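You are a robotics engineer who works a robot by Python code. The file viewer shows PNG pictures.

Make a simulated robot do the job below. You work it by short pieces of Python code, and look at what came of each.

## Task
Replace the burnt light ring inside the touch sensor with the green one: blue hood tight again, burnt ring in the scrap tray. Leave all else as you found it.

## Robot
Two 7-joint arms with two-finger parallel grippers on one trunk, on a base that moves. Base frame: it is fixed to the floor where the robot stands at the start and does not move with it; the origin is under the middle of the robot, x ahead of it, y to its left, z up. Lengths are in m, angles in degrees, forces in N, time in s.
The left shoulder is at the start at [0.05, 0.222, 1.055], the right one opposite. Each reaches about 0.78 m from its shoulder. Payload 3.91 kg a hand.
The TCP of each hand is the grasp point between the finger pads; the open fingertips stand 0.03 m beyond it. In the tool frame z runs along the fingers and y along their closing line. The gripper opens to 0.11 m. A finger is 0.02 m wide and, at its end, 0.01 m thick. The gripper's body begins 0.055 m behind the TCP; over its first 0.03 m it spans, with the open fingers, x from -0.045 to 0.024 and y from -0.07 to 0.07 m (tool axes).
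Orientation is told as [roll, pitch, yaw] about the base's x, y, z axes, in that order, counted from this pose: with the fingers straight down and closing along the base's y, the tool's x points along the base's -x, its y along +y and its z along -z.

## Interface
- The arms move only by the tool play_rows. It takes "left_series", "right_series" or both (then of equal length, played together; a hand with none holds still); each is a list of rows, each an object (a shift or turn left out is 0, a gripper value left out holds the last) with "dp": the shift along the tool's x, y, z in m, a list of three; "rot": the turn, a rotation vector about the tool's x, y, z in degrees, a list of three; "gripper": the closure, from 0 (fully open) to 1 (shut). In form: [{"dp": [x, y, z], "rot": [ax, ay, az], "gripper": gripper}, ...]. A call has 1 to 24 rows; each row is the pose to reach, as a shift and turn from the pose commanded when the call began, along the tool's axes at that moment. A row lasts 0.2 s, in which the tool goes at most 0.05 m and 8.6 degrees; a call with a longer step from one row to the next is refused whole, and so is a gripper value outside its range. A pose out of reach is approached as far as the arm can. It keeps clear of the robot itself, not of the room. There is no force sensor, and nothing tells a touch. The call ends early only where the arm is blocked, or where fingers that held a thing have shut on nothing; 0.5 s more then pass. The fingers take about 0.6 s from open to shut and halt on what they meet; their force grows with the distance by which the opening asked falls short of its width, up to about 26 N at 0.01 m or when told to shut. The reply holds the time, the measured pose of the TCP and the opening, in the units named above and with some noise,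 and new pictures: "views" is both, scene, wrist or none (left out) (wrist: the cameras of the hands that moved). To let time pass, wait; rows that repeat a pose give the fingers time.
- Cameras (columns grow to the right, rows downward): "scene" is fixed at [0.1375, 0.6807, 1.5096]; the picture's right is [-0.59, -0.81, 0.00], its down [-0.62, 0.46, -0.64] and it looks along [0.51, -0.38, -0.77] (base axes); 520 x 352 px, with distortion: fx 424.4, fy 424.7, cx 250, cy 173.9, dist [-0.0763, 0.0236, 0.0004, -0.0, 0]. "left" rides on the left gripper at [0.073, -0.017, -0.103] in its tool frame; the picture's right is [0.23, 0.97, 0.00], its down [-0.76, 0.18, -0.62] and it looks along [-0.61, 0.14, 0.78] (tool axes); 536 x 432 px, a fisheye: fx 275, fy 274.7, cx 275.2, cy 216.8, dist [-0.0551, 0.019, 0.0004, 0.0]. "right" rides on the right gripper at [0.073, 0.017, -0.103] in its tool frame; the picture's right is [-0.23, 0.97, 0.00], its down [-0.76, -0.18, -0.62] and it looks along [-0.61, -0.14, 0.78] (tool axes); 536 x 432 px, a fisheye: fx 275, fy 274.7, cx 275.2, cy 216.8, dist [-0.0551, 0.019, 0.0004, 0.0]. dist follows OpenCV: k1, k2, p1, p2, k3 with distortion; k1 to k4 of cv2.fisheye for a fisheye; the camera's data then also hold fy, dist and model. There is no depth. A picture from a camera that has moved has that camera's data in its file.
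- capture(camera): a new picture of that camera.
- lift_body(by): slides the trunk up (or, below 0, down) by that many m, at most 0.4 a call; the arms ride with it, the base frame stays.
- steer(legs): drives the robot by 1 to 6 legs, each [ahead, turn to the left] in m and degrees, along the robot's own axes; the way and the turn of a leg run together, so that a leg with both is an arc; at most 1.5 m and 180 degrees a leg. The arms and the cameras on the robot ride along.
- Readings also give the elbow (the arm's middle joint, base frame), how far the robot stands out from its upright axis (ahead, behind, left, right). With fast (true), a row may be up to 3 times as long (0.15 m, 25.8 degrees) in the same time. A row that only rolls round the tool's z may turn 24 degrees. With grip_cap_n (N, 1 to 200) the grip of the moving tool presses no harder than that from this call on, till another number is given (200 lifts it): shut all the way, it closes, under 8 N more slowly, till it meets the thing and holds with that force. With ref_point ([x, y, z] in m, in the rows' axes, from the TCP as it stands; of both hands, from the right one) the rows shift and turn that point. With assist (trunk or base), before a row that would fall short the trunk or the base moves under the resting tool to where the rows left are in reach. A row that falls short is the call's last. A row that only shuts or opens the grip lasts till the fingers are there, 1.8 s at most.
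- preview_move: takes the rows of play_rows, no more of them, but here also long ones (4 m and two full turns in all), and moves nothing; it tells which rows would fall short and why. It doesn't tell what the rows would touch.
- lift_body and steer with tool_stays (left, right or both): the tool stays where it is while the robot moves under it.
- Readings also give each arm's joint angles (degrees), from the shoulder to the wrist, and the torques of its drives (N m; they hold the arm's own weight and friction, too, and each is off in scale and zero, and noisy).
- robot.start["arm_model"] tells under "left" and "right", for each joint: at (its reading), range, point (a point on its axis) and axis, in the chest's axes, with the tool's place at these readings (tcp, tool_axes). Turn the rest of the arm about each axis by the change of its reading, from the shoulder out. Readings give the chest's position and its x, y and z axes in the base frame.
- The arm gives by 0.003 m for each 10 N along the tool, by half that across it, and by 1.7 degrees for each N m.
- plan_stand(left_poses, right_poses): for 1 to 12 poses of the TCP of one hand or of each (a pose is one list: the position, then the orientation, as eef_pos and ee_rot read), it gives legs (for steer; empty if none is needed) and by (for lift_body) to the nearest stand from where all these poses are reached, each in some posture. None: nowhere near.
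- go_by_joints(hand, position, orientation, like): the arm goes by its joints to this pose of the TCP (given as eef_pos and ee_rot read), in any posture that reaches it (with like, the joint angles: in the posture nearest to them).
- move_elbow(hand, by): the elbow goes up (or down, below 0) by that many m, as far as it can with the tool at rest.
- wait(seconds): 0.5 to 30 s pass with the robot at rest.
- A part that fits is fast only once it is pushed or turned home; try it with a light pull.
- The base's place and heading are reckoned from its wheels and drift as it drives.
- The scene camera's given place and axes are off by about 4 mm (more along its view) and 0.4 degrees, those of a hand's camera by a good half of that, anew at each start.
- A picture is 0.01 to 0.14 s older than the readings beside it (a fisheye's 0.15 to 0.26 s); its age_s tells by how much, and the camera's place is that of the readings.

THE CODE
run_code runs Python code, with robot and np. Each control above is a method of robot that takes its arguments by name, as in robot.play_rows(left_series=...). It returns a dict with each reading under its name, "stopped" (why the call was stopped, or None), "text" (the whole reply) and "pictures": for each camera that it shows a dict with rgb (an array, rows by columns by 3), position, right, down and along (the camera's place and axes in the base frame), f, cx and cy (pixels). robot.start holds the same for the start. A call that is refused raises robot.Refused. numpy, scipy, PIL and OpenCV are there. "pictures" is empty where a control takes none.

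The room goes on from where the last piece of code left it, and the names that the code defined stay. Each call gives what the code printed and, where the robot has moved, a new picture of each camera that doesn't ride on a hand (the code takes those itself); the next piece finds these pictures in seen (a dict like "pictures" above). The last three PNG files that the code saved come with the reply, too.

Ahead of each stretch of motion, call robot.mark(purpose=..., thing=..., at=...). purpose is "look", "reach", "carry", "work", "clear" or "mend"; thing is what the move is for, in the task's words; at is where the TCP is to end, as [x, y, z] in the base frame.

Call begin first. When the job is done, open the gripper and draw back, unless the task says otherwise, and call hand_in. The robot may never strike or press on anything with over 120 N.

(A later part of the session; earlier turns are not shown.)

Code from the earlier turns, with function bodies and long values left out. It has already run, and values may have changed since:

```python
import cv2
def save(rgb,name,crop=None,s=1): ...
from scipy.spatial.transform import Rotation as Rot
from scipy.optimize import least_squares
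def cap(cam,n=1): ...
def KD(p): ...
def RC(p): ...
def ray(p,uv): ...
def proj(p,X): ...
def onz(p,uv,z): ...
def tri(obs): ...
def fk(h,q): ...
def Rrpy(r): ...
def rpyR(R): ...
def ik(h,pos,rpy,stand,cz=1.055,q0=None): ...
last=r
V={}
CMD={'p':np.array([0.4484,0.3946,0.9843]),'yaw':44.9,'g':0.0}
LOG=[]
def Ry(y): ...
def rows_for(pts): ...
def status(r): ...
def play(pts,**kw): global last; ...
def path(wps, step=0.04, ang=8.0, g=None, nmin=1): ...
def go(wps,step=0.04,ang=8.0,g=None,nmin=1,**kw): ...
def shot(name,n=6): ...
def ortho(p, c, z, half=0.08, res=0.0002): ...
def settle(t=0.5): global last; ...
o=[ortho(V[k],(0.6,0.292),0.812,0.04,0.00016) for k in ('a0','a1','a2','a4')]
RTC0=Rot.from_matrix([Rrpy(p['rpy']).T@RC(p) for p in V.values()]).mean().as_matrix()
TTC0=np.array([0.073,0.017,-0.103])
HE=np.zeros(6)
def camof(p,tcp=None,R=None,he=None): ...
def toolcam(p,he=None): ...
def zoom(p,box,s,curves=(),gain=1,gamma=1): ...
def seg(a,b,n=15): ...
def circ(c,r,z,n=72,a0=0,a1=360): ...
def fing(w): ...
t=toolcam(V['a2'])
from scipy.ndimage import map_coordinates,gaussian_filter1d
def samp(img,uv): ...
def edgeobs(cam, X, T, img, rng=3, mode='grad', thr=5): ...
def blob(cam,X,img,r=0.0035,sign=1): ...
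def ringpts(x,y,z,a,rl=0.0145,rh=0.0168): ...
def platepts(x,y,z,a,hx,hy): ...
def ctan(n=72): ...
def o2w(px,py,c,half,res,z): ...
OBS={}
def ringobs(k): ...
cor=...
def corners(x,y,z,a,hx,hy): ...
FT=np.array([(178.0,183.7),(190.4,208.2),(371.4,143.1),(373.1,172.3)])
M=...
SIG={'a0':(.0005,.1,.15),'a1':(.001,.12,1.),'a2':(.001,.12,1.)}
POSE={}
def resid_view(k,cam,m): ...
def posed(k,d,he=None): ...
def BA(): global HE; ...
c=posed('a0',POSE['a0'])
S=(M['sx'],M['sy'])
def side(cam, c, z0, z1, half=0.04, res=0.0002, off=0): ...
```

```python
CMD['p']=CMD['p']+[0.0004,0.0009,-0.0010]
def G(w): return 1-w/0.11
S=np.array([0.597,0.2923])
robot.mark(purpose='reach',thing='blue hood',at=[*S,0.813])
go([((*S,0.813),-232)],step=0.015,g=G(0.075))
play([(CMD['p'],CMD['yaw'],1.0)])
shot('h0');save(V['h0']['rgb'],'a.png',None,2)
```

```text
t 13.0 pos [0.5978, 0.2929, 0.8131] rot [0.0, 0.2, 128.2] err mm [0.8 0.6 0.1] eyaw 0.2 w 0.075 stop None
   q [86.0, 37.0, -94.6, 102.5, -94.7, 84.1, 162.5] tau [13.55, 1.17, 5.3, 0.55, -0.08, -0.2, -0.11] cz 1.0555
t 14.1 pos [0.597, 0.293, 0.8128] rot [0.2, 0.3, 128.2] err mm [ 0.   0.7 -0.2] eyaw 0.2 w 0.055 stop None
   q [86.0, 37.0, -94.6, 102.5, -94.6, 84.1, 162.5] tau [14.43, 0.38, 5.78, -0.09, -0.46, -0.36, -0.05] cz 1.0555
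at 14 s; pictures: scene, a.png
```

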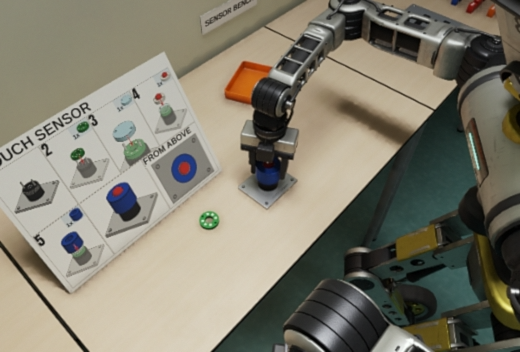

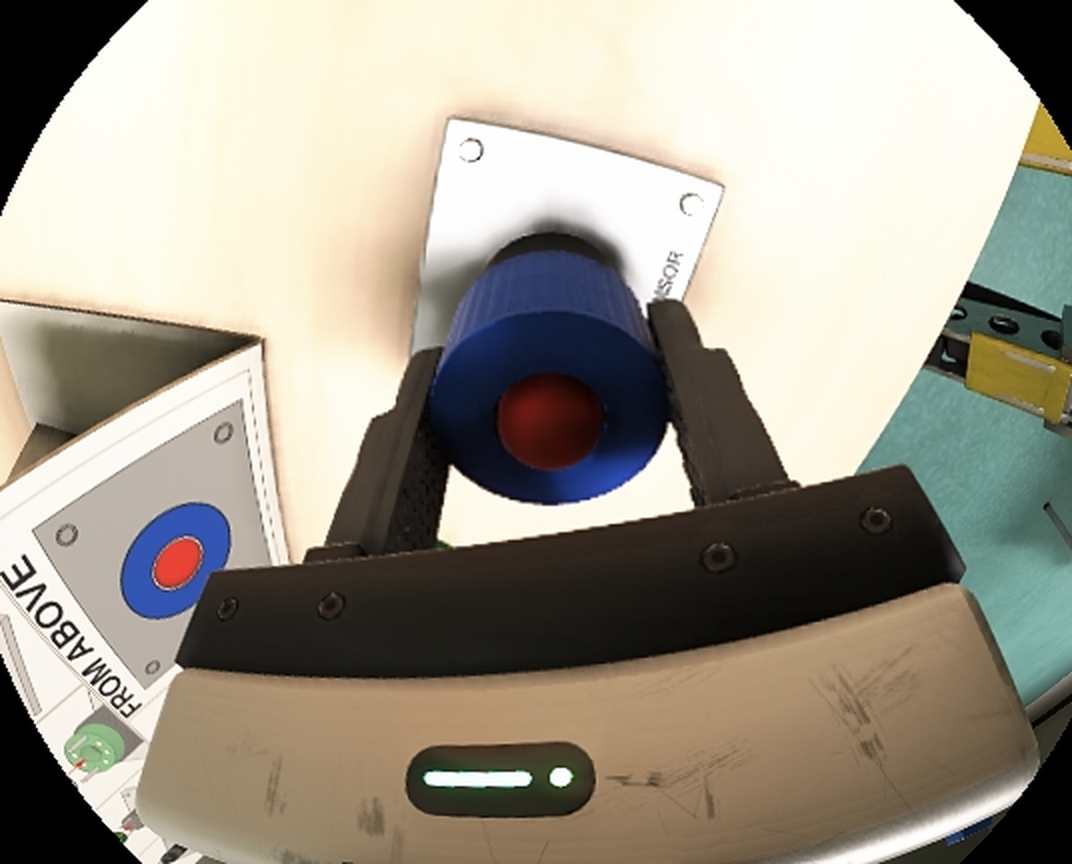

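```python
def visible_plate(cam,p,X,zt=0.815,r=0.03):
    # not hidden by the stack, the fingers or the gripper body
    ok=np.ones(len(X),bool);o=cam['position'];R=Rrpy(p['rpy'])
    for s in np.linspace(0.01,1,120):
        Y=X+(o-X)*s
        ok&=~((np.hypot(Y[:,0]-M['sx'],Y[:,1]-M['sy'])<r)&(Y[:,2]<zt))
        T=(Y-p['tcp'])@R
        ok&=~((np.abs(T[:,0])<0.013)&(T[:,2]<0.033)&(np.abs(T[:,1])>p['w']/2-0.003)&(np.abs(T[:,1])<p['w']/2+0.018))
        if p.get('held'): ok&=~((np.hypot(T[:,0],T[:,1])<p['w']/2+0.004)&(T[:,2]<p['held'][1])&(T[:,2]>p['held'][0]))
        ok&=~((T[:,0]<0.027)&(T[:,2]<-0.053)&(np.abs(T[:,1])<0.07))
    return ok
def plateobs(k,zt=0.815,r=0.03,rng=2.5):
    p=V[k];cam=posed(k,POSE.get(k,np.zeros(6)));X,T=platepts(M['sx'],M['sy'],M['pz'],M['pa'],M['hx'],M['hy'])
    u,n,ok=edgeobs(cam,X,T,p['rgb'].mean(2),rng,'dark',20)
    OBS.setdefault(k,{})['plate']=(u,n,ok&visible_plate(cam,p,X,zt,r))
def showplate(k,box=(170,30,400,270),s=4,extra=()):
    cam=posed(k,POSE.get(k,np.zeros(6)));X,T=platepts(M['sx'],M['sy'],M['pz'],M['pa'],M['hx'],M['hy'])
    return zoom(cam,box,s,[(X,(255,0,0))]+list(extra))
c=camof(V['h0']);OBS['h0']={'hood':edgeobs(c,circ(S,M['hr'],M['hz']),ctan(),c['rgb'][...,2],2.0)}
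for k in ('a2','a4','h0'): plateobs(k)
BA()
robot.mark(purpose='work',thing='blue hood',at=[*S,0.816])
go([((*S,0.8135),-187)],ang=10)
shot('h1')
save(np.hstack([showplate(k,extra=[(circ(S,M['hr'],M['hz']),(255,255,0))]) for k in ('h0','h1')]),'a.png')
```

```text
HE mm [0.52 0.19 2.06] [0.41 0.37 1.82] deg [-0.12 -0.17 -0.01] rms 0.5722339403878538
sx 0.5971(0.0003), sy 0.2926(0.0003), pz 0.7464(0.0019), pa 11.4645(0.1830), hx 0.0440(0.0002), hy 0.0538(0.0002), hz 0.8143(0.0019), hr 0.0275(0.0001), rx 0.5935(0.0005), ry 0.4539(0.0006), rz 0.7483(0.0020), ra 24.3810(0.2748), rl 0.0141(0.0001), rh 0.0164(0.0001), tz 0.0289(0.0018), tw 0.0092(0.0002), hdx 0.0001(0.0001), hdy -0.0002(0.0001)
a0 [ 0.34  0.23 -0.63] [-0.    0.02  0.12] 0.55
a1 [-2.05  1.3  -0.24] [-0.   -0.01  1.35] 0.67
a2 [-0.29  1.76 -0.19] [ 0.09 -0.06  0.23] 0.62
a4 [-0.01 -0.07  0.61] [ 0.06  0.01 -0.01] 0.31
h0 [ 0.03 -0.22 -0.16] [-0.01  0.02 -0.01] 0.60
t 15.7 pos [0.5968, 0.2927, 0.813] rot [0.2, 0.0, 173.1] err mm [-0.2  0.4 -0.5] eyaw 0.1 w 0.055 stop None
   q [86.1, 37.2, -94.7, 102.8, -94.6, 84.0, 117.8] tau [15.3, 0.94, 6.28, -0.31, -0.35, -0.35, -0.17] cz 1.0555
at 16 s; pictures: scene, a.png
```

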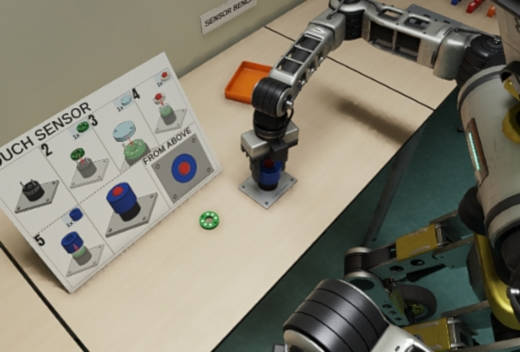

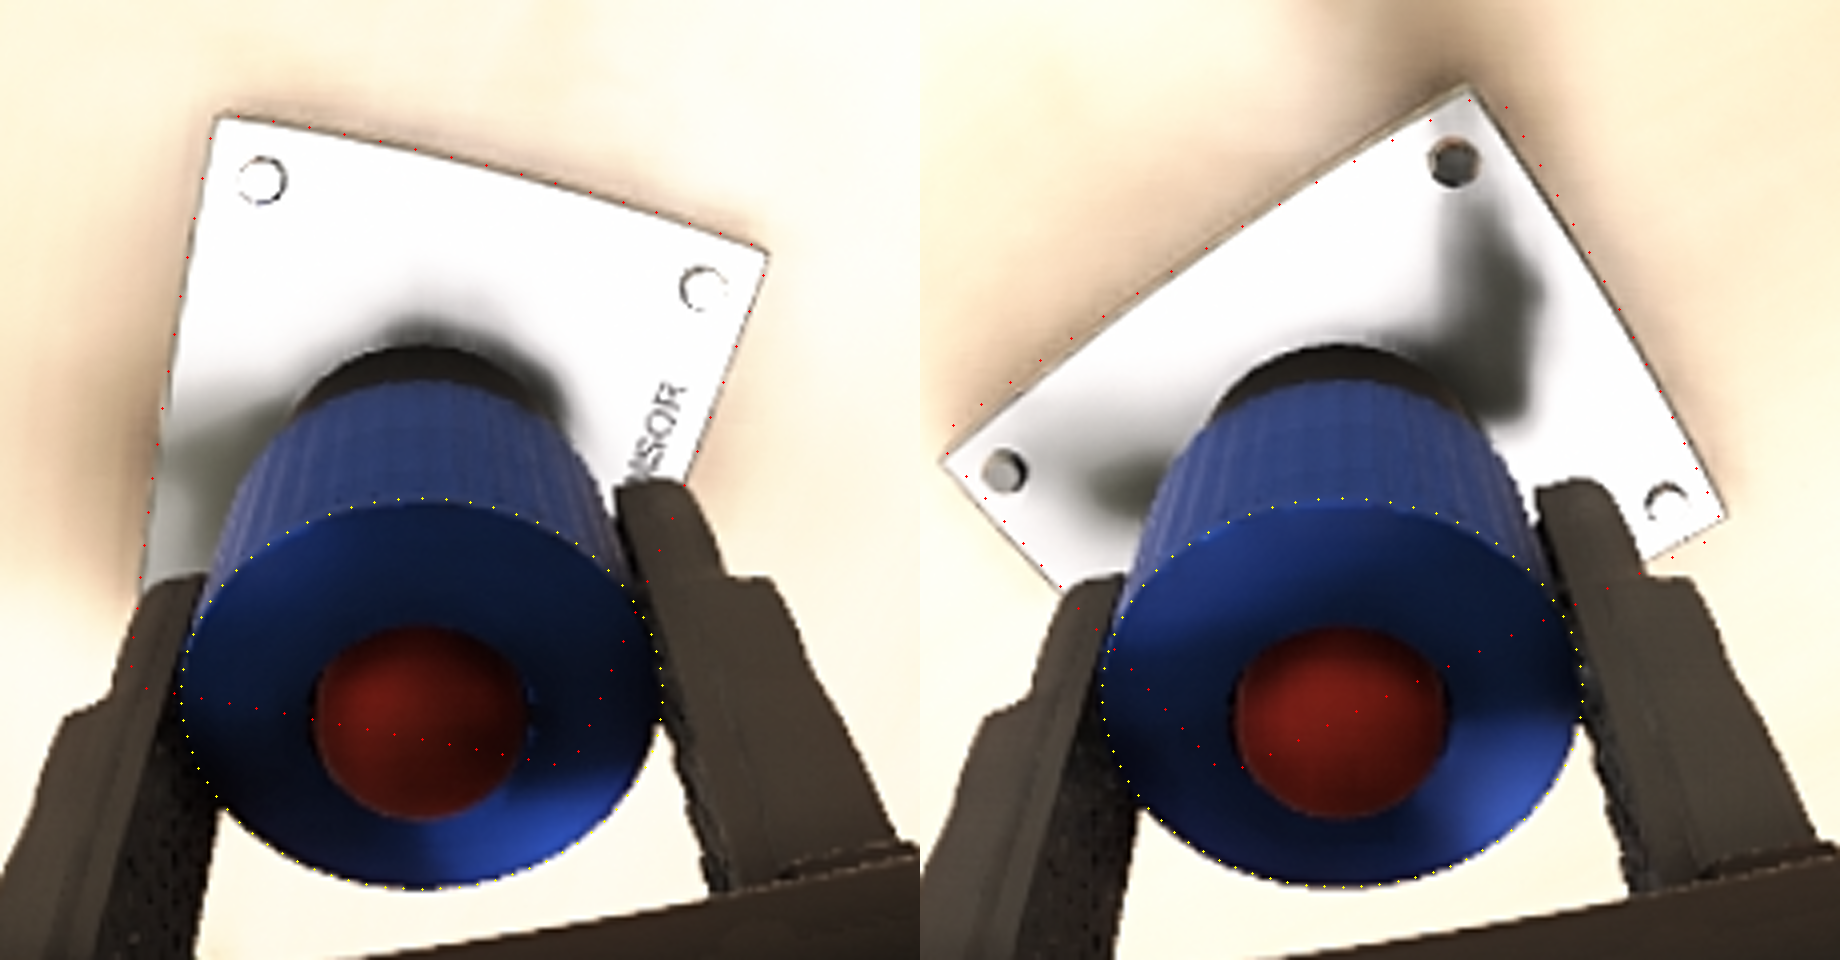

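```python
def screw(z1,yaw1,ang=20,g=None,xy=None):
    pts=path([((*(S if xy is None else xy),z1),yaw1)],ang=ang,g=g)
    return play(pts,fast=True)
pts=path([((*S,0.816),90)],ang=20)
try:
    play(pts)
except robot.Refused as e:
    print(e); screw(0.816,90)
shot('h2')
save(np.hstack([showplate(k,extra=[(circ(S,M['hr'],M['hz']),(255,255,0))]) for k in ('h0','h2')]),'a.png')
```

```text
t 19.0 pos [0.5977, 0.2927, 0.8147] rot [0.2, 0.0, 90.0] err mm [ 0.7  0.4 -1.3] eyaw 0.0 w 0.055 stop None
   q [89.9, 36.9, -99.3, 102.7, -92.0, 80.9, -159.1] tau [16.43, 0.3, 7.46, 0.44, -0.2, -0.22, -0.17] cz 1.0559
at 19 s; pictures: scene, a.png
```

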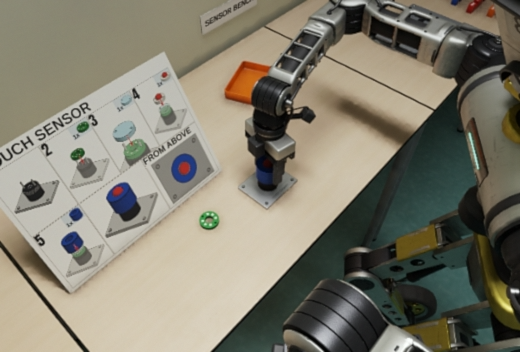

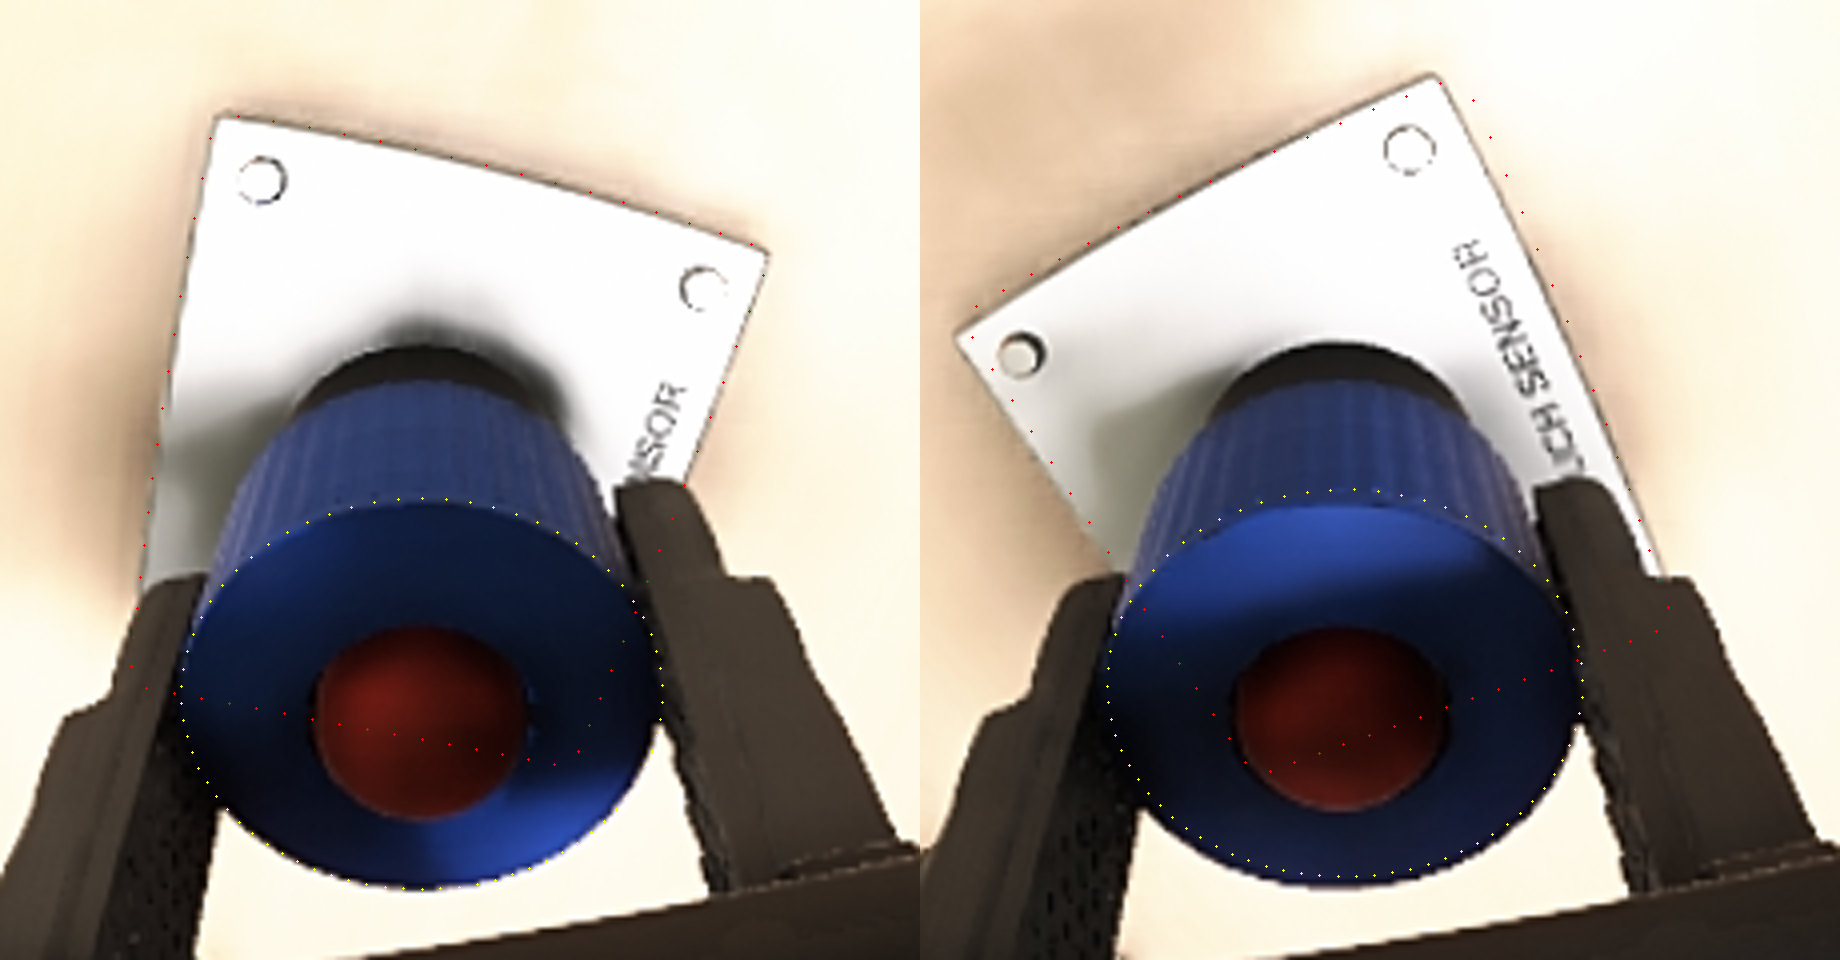

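```python
TURN=322
play([((*S,0.8152),90,G(0.072))])
play(path([((*S,0.815),-232)],ang=23))
play([(CMD['p'],CMD['yaw'],1.0)]);shot('h3')
play(path([((*S,0.8175),-70)],ang=20));shot('h4')
```

```text
t 19.8 pos [0.5978, 0.2918, 0.8162] rot [0.1, 0.0, 90.0] err mm [ 0.8 -0.5  1. ] eyaw 0.0 w 0.072 stop None
   q [90.0, 36.9, -99.2, 102.7, -91.9, 81.0, -159.2] tau [13.76, 0.78, 5.64, 0.53, 0.06, -0.11, -0.01] cz 1.0559
t 23.2 pos [0.5964, 0.2927, 0.8155] rot [0.2, -0.1, 127.8] err mm [-0.6  0.4  0.5] eyaw -0.2 w 0.072 stop None
   q [85.6, 37.2, -93.7, 102.7, -94.8, 84.6, 162.9] tau [13.75, 0.24, 5.55, 0.9, -0.05, -0.17, -0.01] cz 1.0557
t 24.1 pos [0.5959, 0.2925, 0.8154] rot [0.1, 0.1, 127.9] err mm [-1.1  0.2  0.4] eyaw -0.1 w 0.0554 stop None
   q [85.6, 37.3, -93.7, 102.8, -94.8, 84.5, 162.8] tau [14.41, 1.34, 5.18, 0.22, -0.29, 0.32, -0.06] cz 1.0557
t 26.5 pos [0.5983, 0.2901, 0.8167] rot [0.0, -0.1, -69.8] err mm [ 1.3 -2.2 -0.8] eyaw 0.2 w 0.0554 stop None
   q [89.0, 37.2, -97.4, 103.1, -92.6, 82.6, 0.8] tau [15.25, -1.26, 7.24, 0.36, 0.06, -0.91, -0.1] cz 1.0523
at 26 s; pictures: scene
```

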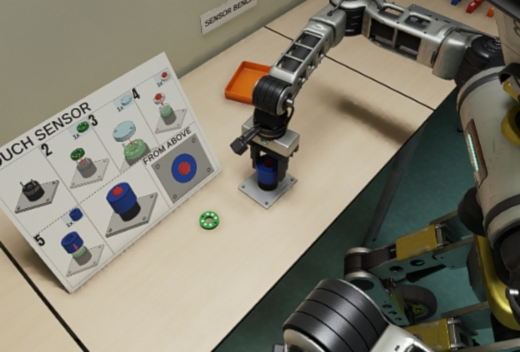

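```python
play(path([((S[0]+0.0003,S[1]-0.0002,0.8205),90)],ang=20));shot('h5');TURN=644
save(np.hstack([showplate(k,extra=[(circ(S,M['hr'],M['hz']),(255,255,0))]) for k in ('h3','h5')]),'a.png')
```

```text
t 28.7 pos [0.5987, 0.2935, 0.817] rot [0.1, -0.2, 90.4] err mm [ 1.4  1.4 -3.5] eyaw 0.4 w 0.0554 stop None
   q [89.2, 37.1, -98.0, 103.0, -92.6, 81.8, -159.4] tau [18.51, 1.15, 8.98, 0.7, -0.14, -0.05, -0.13] cz 1.0564
at 29 s; pictures: scene, a.png
```

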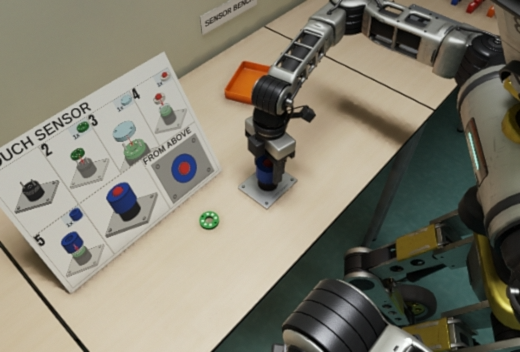

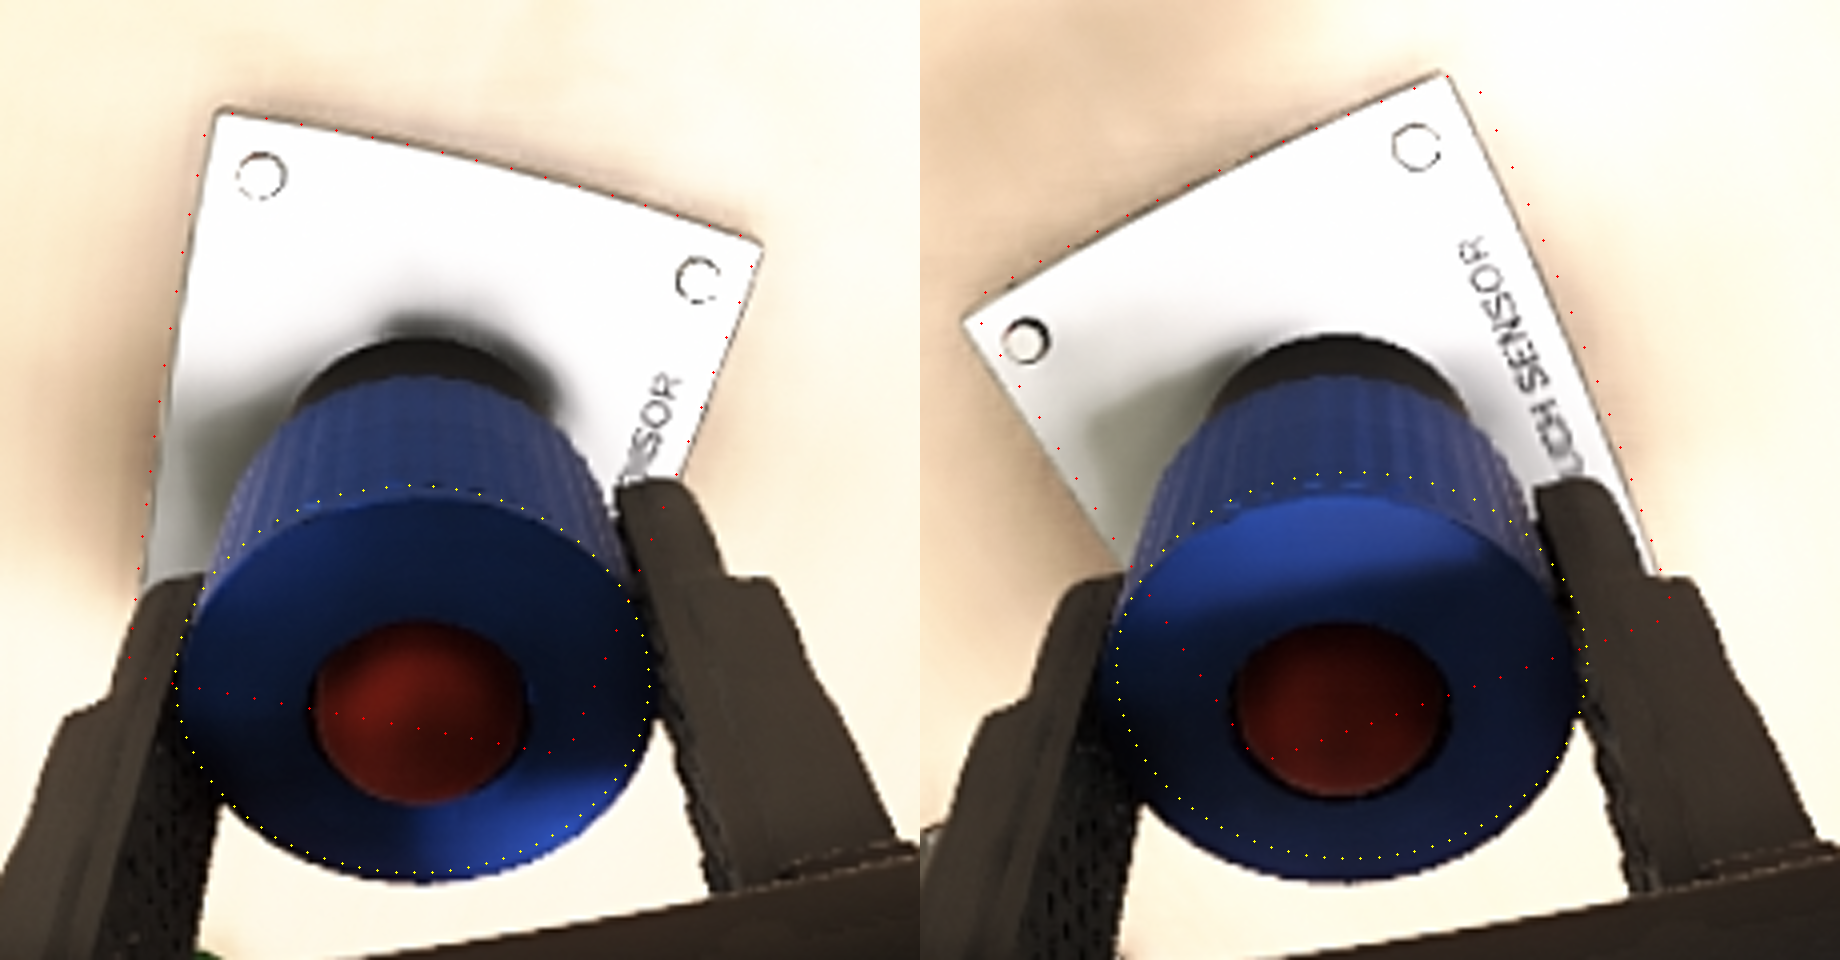

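```python
play([((*S,0.817),90,G(0.072))])
play(path([((*S,0.8165),-232)],ang=23))
play([(CMD['p'],CMD['yaw'],1.0)]);shot('h6')
play(path([((*S,0.8205),-100)],ang=20));shot('h7')
save(np.hstack([showplate(k,extra=[(circ(S,M['hr'],M['hz']),(255,255,0))]) for k in ('h6','h7')]),'a.png')
```

```text
t 29.6 pos [0.5981, 0.2924, 0.8178] rot [0.0, -0.3, 89.9] err mm [1.1 0.1 0.8] eyaw -0.1 w 0.0723 stop None
   q [89.2, 37.2, -97.9, 103.0, -92.6, 81.8, -159.0] tau [13.55, 0.51, 5.25, 0.67, -0.01, -0.13, -0.03] cz 1.0565
t 32.9 pos [0.5972, 0.2931, 0.8177] rot [-0.3, 0.1, 127.8] err mm [0.2 0.8 1.2] eyaw -0.2 w 0.0723 stop None
   q [85.3, 37.4, -93.2, 103.0, -95.3, 84.8, 163.0] tau [13.31, 1.02, 5.44, 0.77, -0.07, -0.02, -0.03] cz 1.0559
t 33.8 pos [0.5968, 0.2918, 0.8186] rot [0.3, 0.1, 128.1] err mm [-0.2 -0.5  2.1] eyaw 0.1 w 0.0549 stop None
   q [85.2, 37.2, -93.2, 102.7, -94.9, 85.1, 162.6] tau [14.23, 0.63, 5.67, 0.27, -0.31, -0.52, -0.13] cz 1.0559
t 35.8 pos [0.5978, 0.2914, 0.8181] rot [0.3, 0.0, -100.1] err mm [ 0.8 -0.9 -2.4] eyaw -0.1 w 0.0549 stop None
   q [87.6, 37.3, -95.9, 103.2, -93.8, 83.3, 31.2] tau [17.07, 0.09, 8.23, 0.81, 0.14, -0.54, -0.09] cz 1.0561
at 36 s; pictures: scene, a.png
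```

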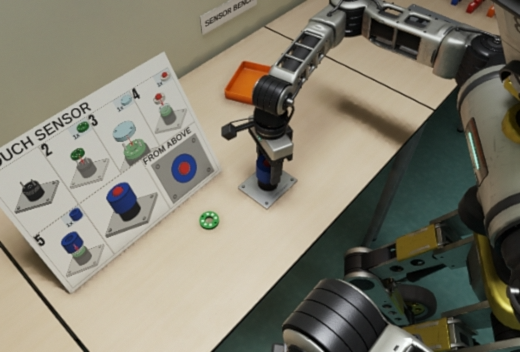

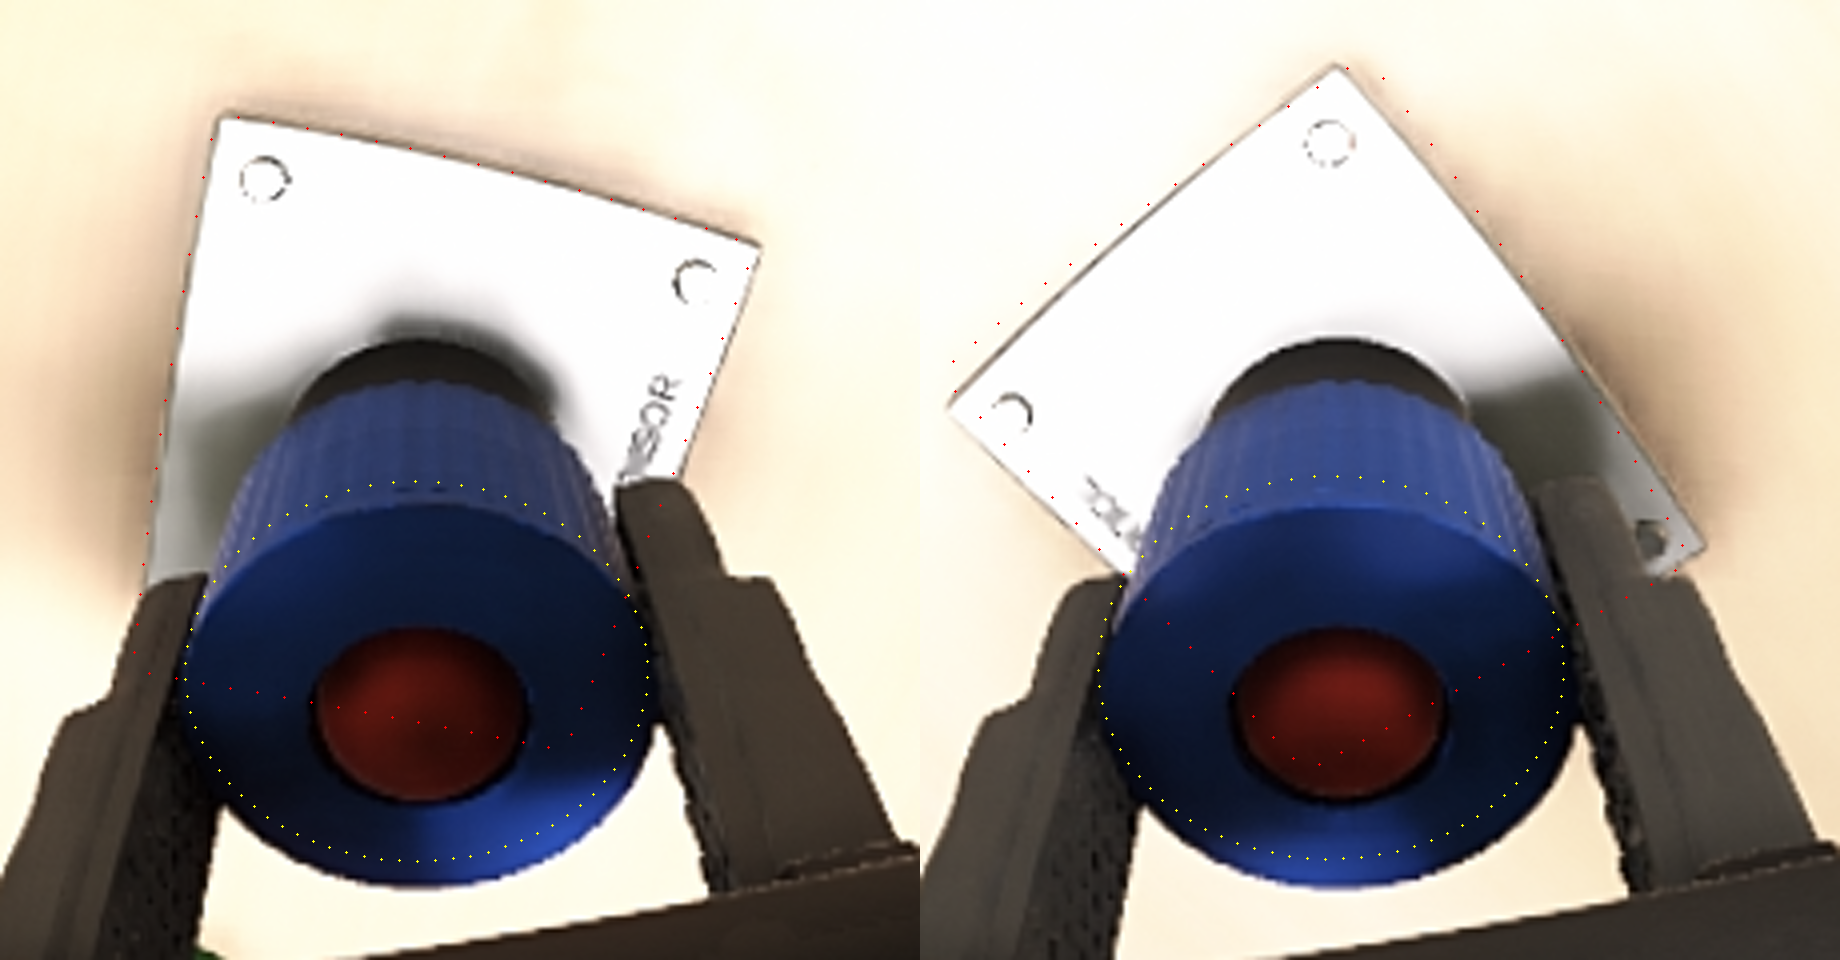

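```python
def pull(r=None):
    t=(r or last)['right_joint torques'];return ((t[0]-14.2)/0.42+(t[2]-5.7)/0.29)/2
for y,z in [(-5,0.821),(90,0.8215)]:
    play(path([((*S,z),y)],ang=20));TURN=644+y+232;print('turn',TURN,'pull',pull())
    if pull()<2.5: break
shot('h8')
save(np.hstack([showplate(k,extra=[(circ(S,M['hr'],M['hz']),(255,255,0))]) for k in ('h6','h8')]),'a.png')
```

```text
t 37.3 pos [0.598, 0.2916, 0.8186] rot [0.1, 0.0, -5.0] err mm [ 1.  -0.7 -2.4] eyaw 0.0 w 0.0549 stop None
   q [87.8, 37.3, -96.4, 103.1, -93.5, 82.8, -64.1] tau [17.33, -0.6, 8.12, 0.98, 0.06, -0.55, -0.11] cz 1.0573
turn 871 pull 7.898604269293921
t 38.8 pos [0.5971, 0.2918, 0.819] rot [0.2, 0.1, 90.2] err mm [ 0.1 -0.5 -2.5] eyaw 0.2 w 0.0549 stop None
   q [89.8, 37.0, -98.5, 102.9, -92.0, 81.7, -159.4] tau [17.57, -0.41, 8.43, 0.64, 0.17, -0.55, -0.09] cz 1.0551
turn 966 pull 8.718801313628902
at 39 s; pictures: scene, a.png
```

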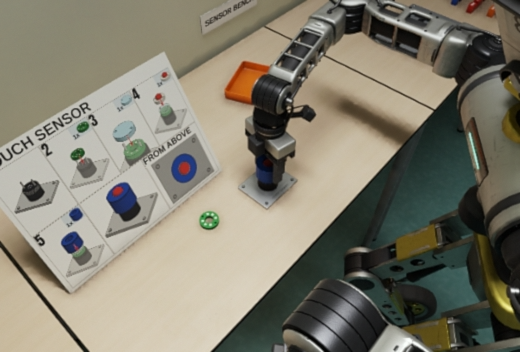

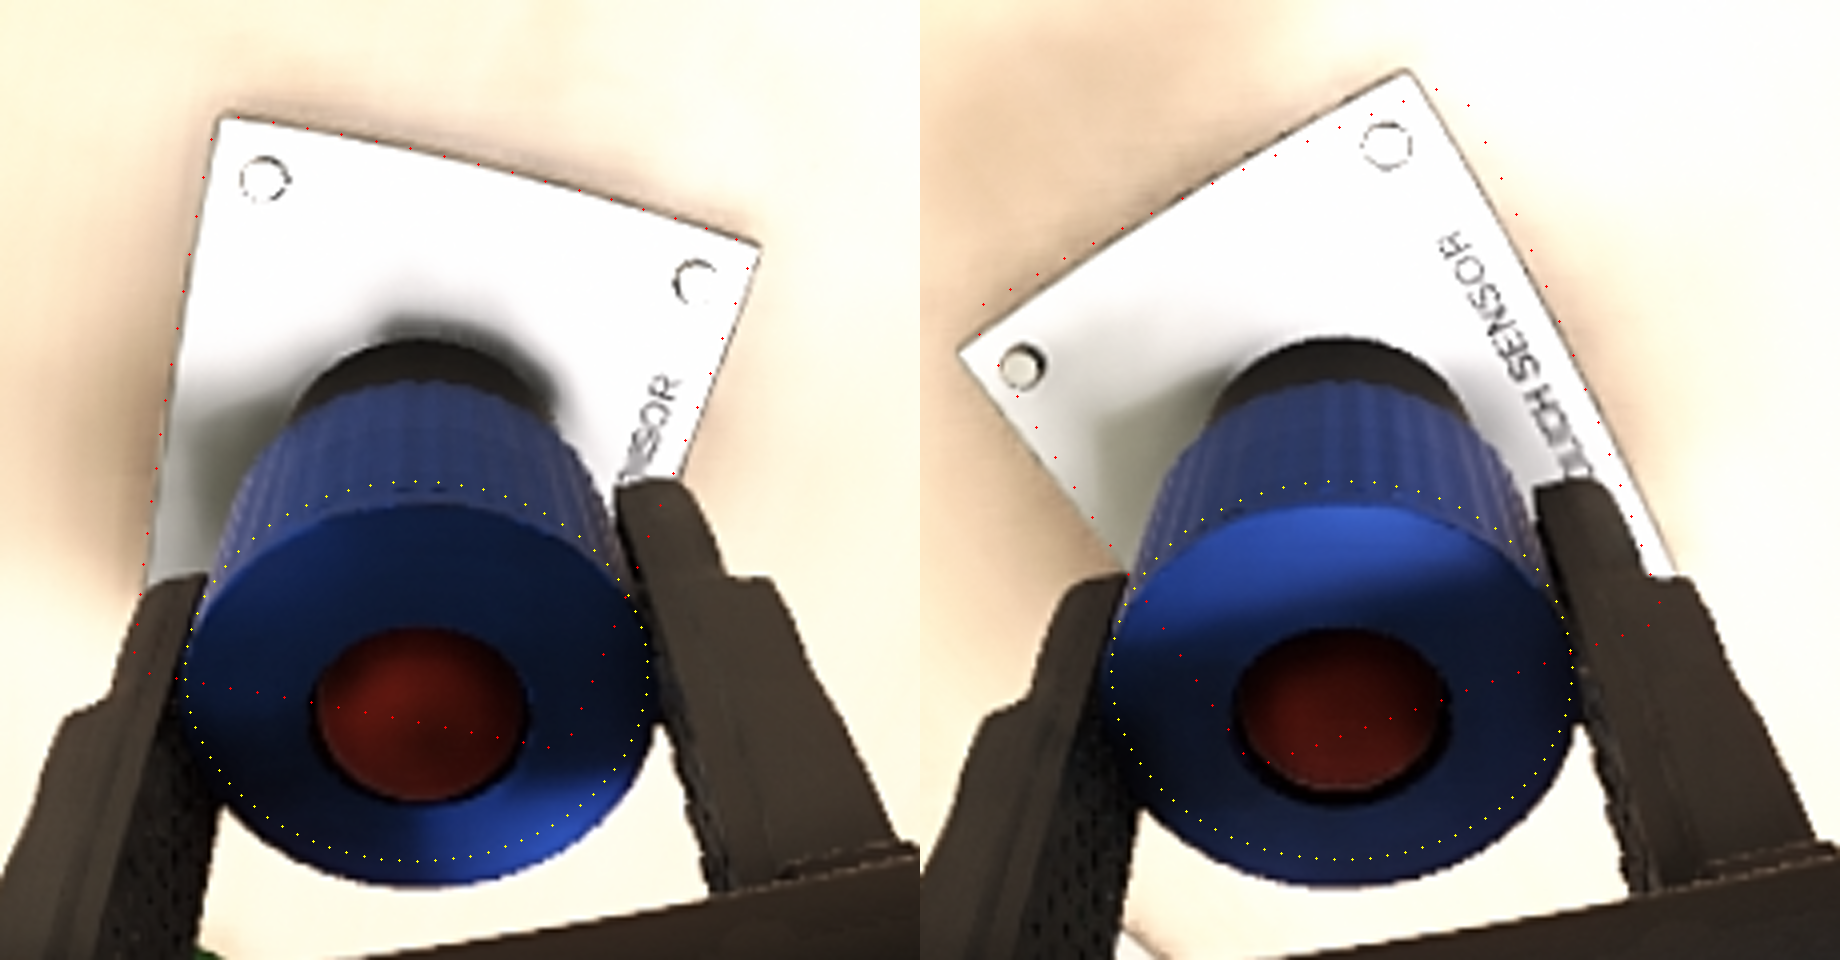

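```python
def zt_(turn): return 0.813+turn/360*0.002
def regrip_ccw():
    play([((*S,zt_(TURN)),90,G(0.072))])
    play(path([((*S,zt_(TURN)),-232)],ang=23))
    play([(CMD['p'],CMD['yaw'],1.0)])
regrip_ccw();shot('h9');T0=TURN
for y in (-100,-5,90):
    TURN=T0+y+232
    play(path([((*S,zt_(TURN)+0.003),y)],ang=20));print('turn',TURN,'pull',pull())
    if pull()<3: break
shot('h10')
save(np.hstack([showplate(k,extra=[(circ(S,M['hr'],M['hz']),(255,255,0))]) for k in ('h9','h10')]),'a.png')
```

```text
t 39.5 pos [0.5974, 0.292, 0.819] rot [0.2, 0.0, 90.1] err mm [ 0.4 -0.3  0.6] eyaw 0.1 w 0.0719 stop None
   q [89.7, 37.1, -98.5, 102.9, -92.1, 81.5, -159.2] tau [13.37, 0.97, 5.41, 0.65, 0.02, -0.22, -0.06] cz 1.0552
t 42.9 pos [0.5968, 0.2932, 0.8191] rot [-0.2, 0.1, 127.9] err mm [-0.2  0.9  0.7] eyaw -0.1 w 0.0719 stop None
   q [86.2, 37.3, -93.7, 103.1, -94.6, 84.8, 163.2] tau [13.96, 0.22, 5.49, 0.63, 0.08, -0.17, 0.02] cz 1.054
t 43.9 pos [0.5968, 0.2933, 0.8191] rot [-0.2, -0.1, 127.8] err mm [-0.2  1.   0.7] eyaw -0.2 w 0.0553 stop None
   q [86.2, 37.3, -93.7, 103.1, -94.5, 84.8, 163.3] tau [13.96, 1.06, 5.81, 0.79, 0.0, -0.13, -0.03] cz 1.054
t 46.1 pos [0.5983, 0.2929, 0.8235] rot [0.0, 0.3, -100.1] err mm [1.3 0.6 1.4] eyaw -0.1 w 0.0553 stop None
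   q [87.6, 37.4, -94.8, 103.1, -93.5, 84.1, 31.0] tau [13.65, 0.03, 5.72, 0.76, -0.01, -0.15, -0.04] cz 1.0543
turn 1098 pull -0.6202791461412146
at 46 s; pictures: scene, a.png
```

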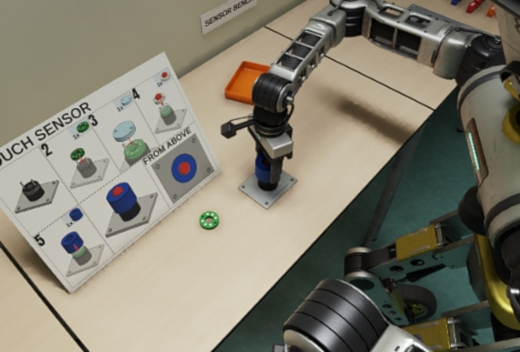

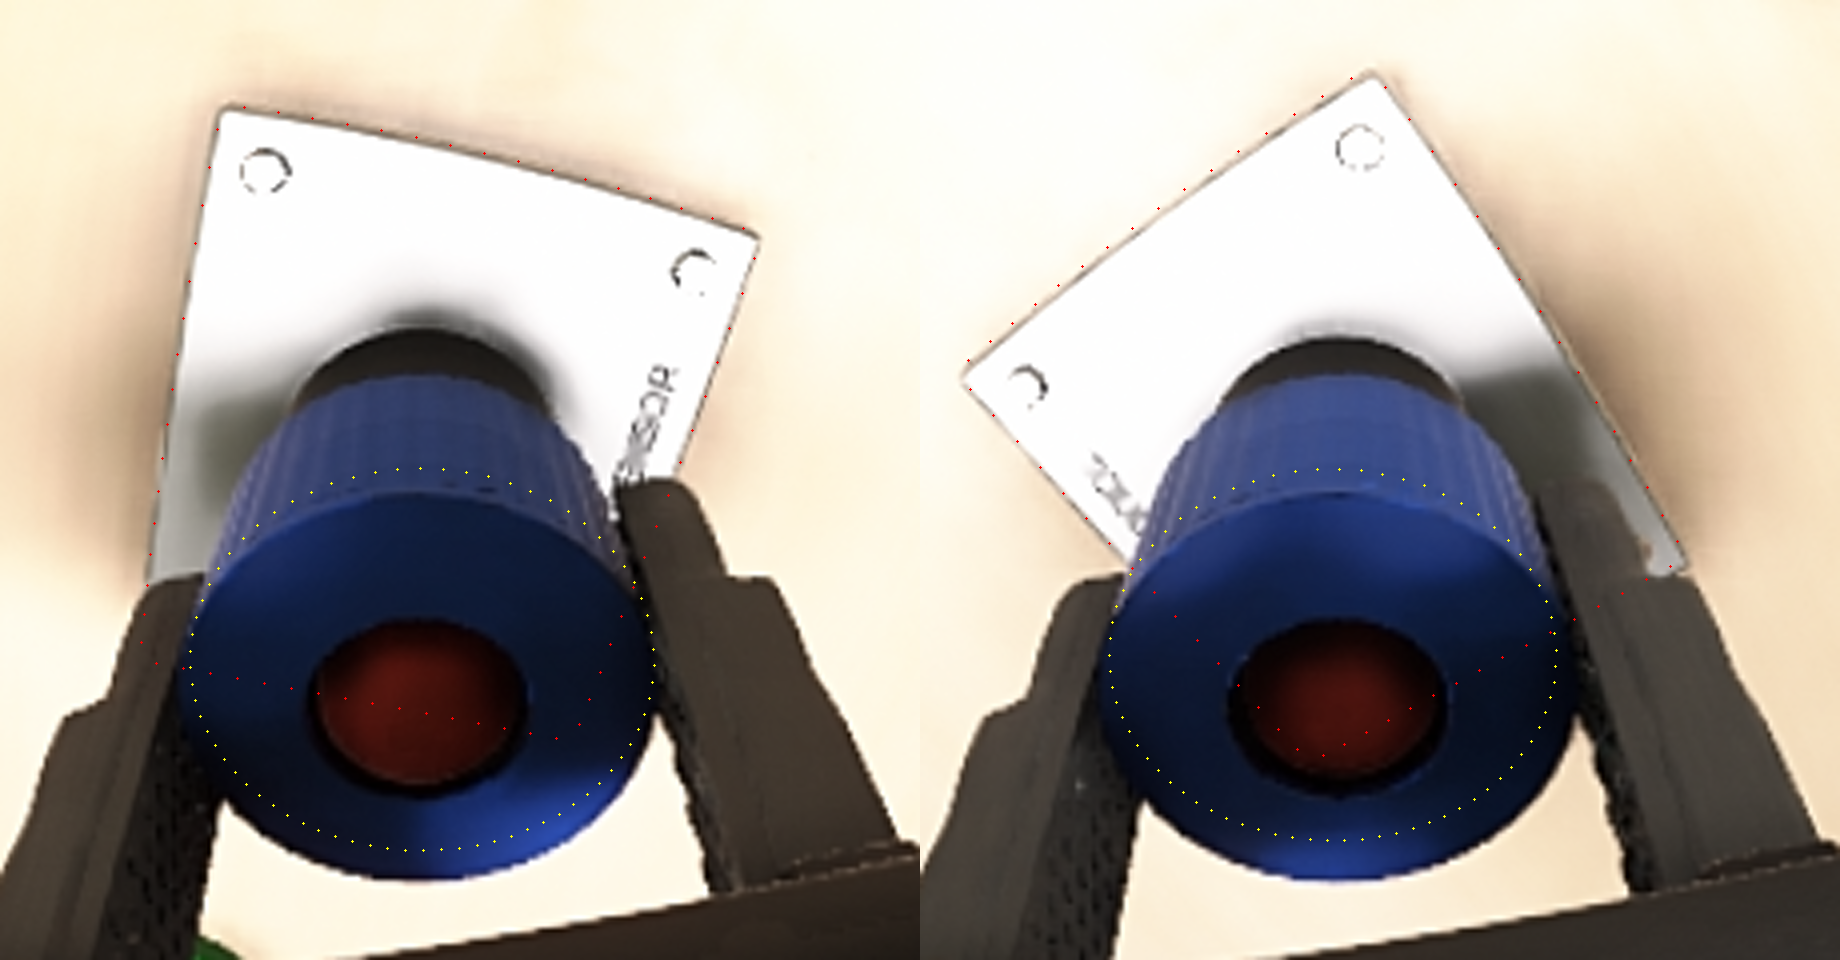

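```python
PH=np.array([0.69,0.15])
robot.mark(purpose='carry',thing='blue hood',at=[*PH,0.776])
play(path([((*S,0.878),-100)],step=0.012));shot('h11')
save(V['h11']['rgb'],'a.png',None,2)
save(zoom(cap('scene',4),(220,110,320,220),8),'b.png')
```

```text
t 47.5 pos [0.596, 0.2918, 0.8792] rot [-0.1, 0.3, -100.2] err mm [-1.  -0.5  1.2] eyaw -0.2 w 0.0553 stop None
   q [93.9, 37.8, -92.3, 103.8, -87.1, 89.2, 31.1] tau [13.46, 0.39, 5.3, -0.42, 0.09, -0.12, -0.11] cz 1.0543
at 48 s; pictures: scene, a.png, b.png
```

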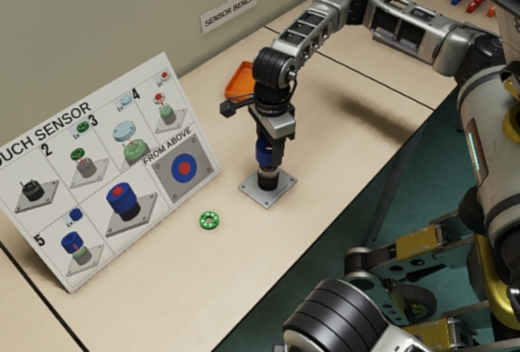

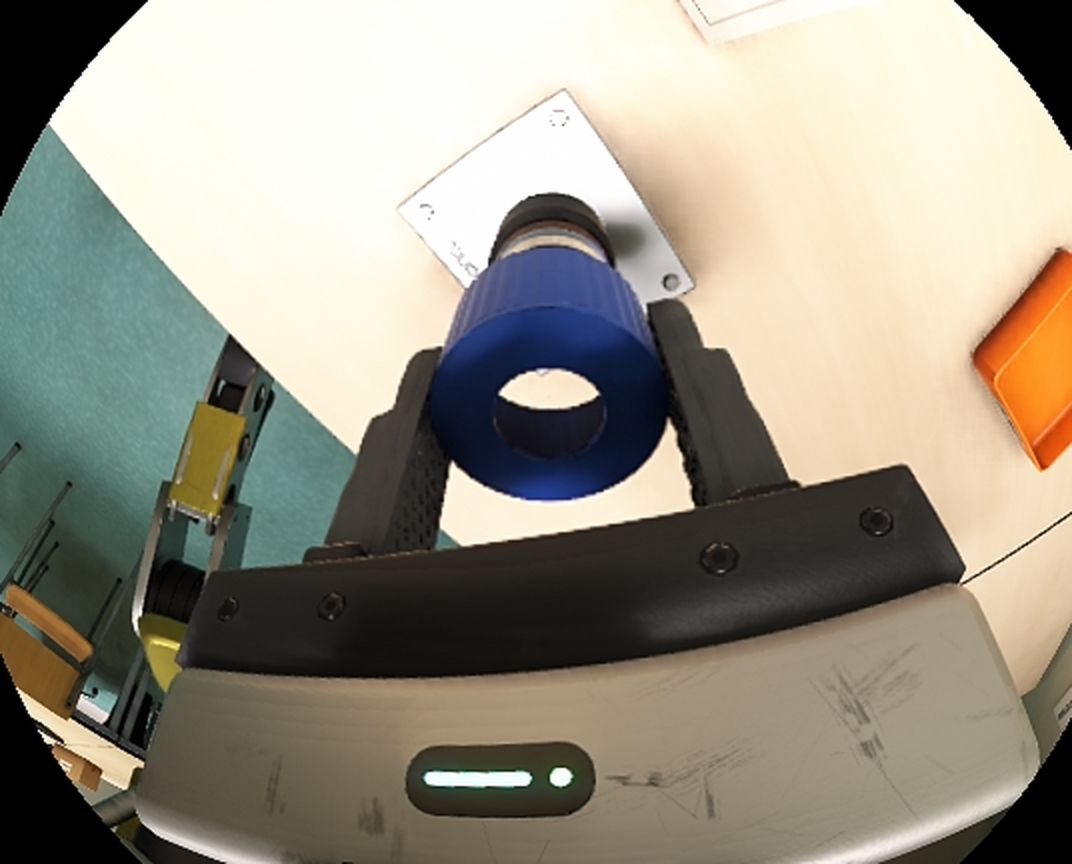

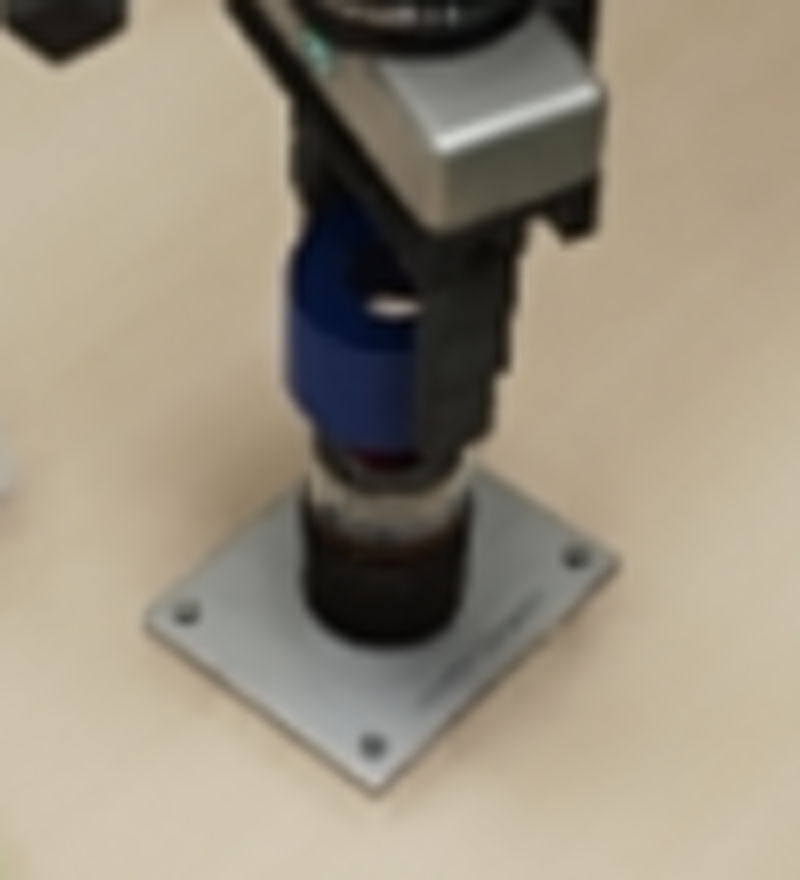

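```python
go([((0.665,0.185,0.868),0),((*PH,0.83),40),((*PH,0.79),45)],ang=20,step=0.035)
play(path([((*PH,0.7775),45)],step=0.006));print(pull())
shot('p0')
save(V['p0']['rgb'],'a.png',None,2)
```

```text
Traceback (most recent call last):
  File "code22", line 2, in <module>
    go([((0.665,0.185,0.868),0),((*PH,0.83),40),((*PH,0.79),45)],ang=20,step=0.035)
    ~~^^^^^^^^^^^^^^^^^^^^^^^^^^^^^^^^^^^^^^^^^^^^^^^^^^^^^^^^^^^^^^^^^^^^^^^^^^^^^
  File "code7", line 39, in go
    r=play(pts[:24],**kw);pts=pts[24:]
  File "code7", line 20, in play
    r=robot.play_rows(right_series=rows_for(pts),**kw);last=r
Refused: row 1 steps farther than a row can; nothing moved
at 48 s; pictures: scene
```

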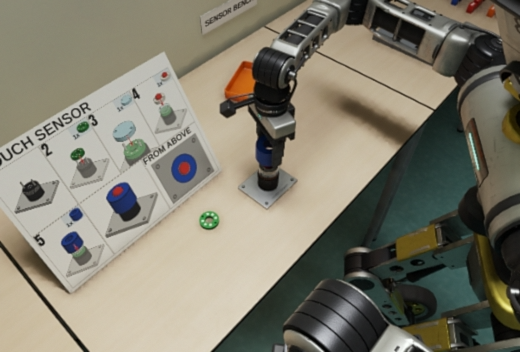

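```python
go([((0.66,0.195,0.872),-100),((0.685,0.158,0.84),-100),((*PH,0.79),-100)],step=0.035)
play(path([((*PH,0.7775),-100)],step=0.006));print(pull())
shot('p0')
save(V['p0']['rgb'],'a.png',None,2)
```

```text
t 49.5 pos [0.6905, 0.15, 0.7905] rot [-0.1, 0.2, -100.2] err mm [0.5 0.  0.5] eyaw -0.2 w 0.0553 stop None
   q [86.1, 66.3, -99.7, 111.0, -96.3, 78.0, 10.6] tau [10.56, 1.67, 5.13, 1.03, -0.11, -0.2, -0.02] cz 1.054
t 50.7 pos [0.6919, 0.1498, 0.7773] rot [-0.1, 0.2, -100.2] err mm [ 1.9 -0.2 -0.2] eyaw -0.2 w 0.0553 stop None
   q [84.6, 65.9, -100.3, 110.3, -97.5, 76.4, 10.6] tau [10.55, 1.2, 5.07, 0.52, -0.04, -0.21, -0.08] cz 1.054
-5.431444991789818
at 51 s; pictures: scene, a.png
```

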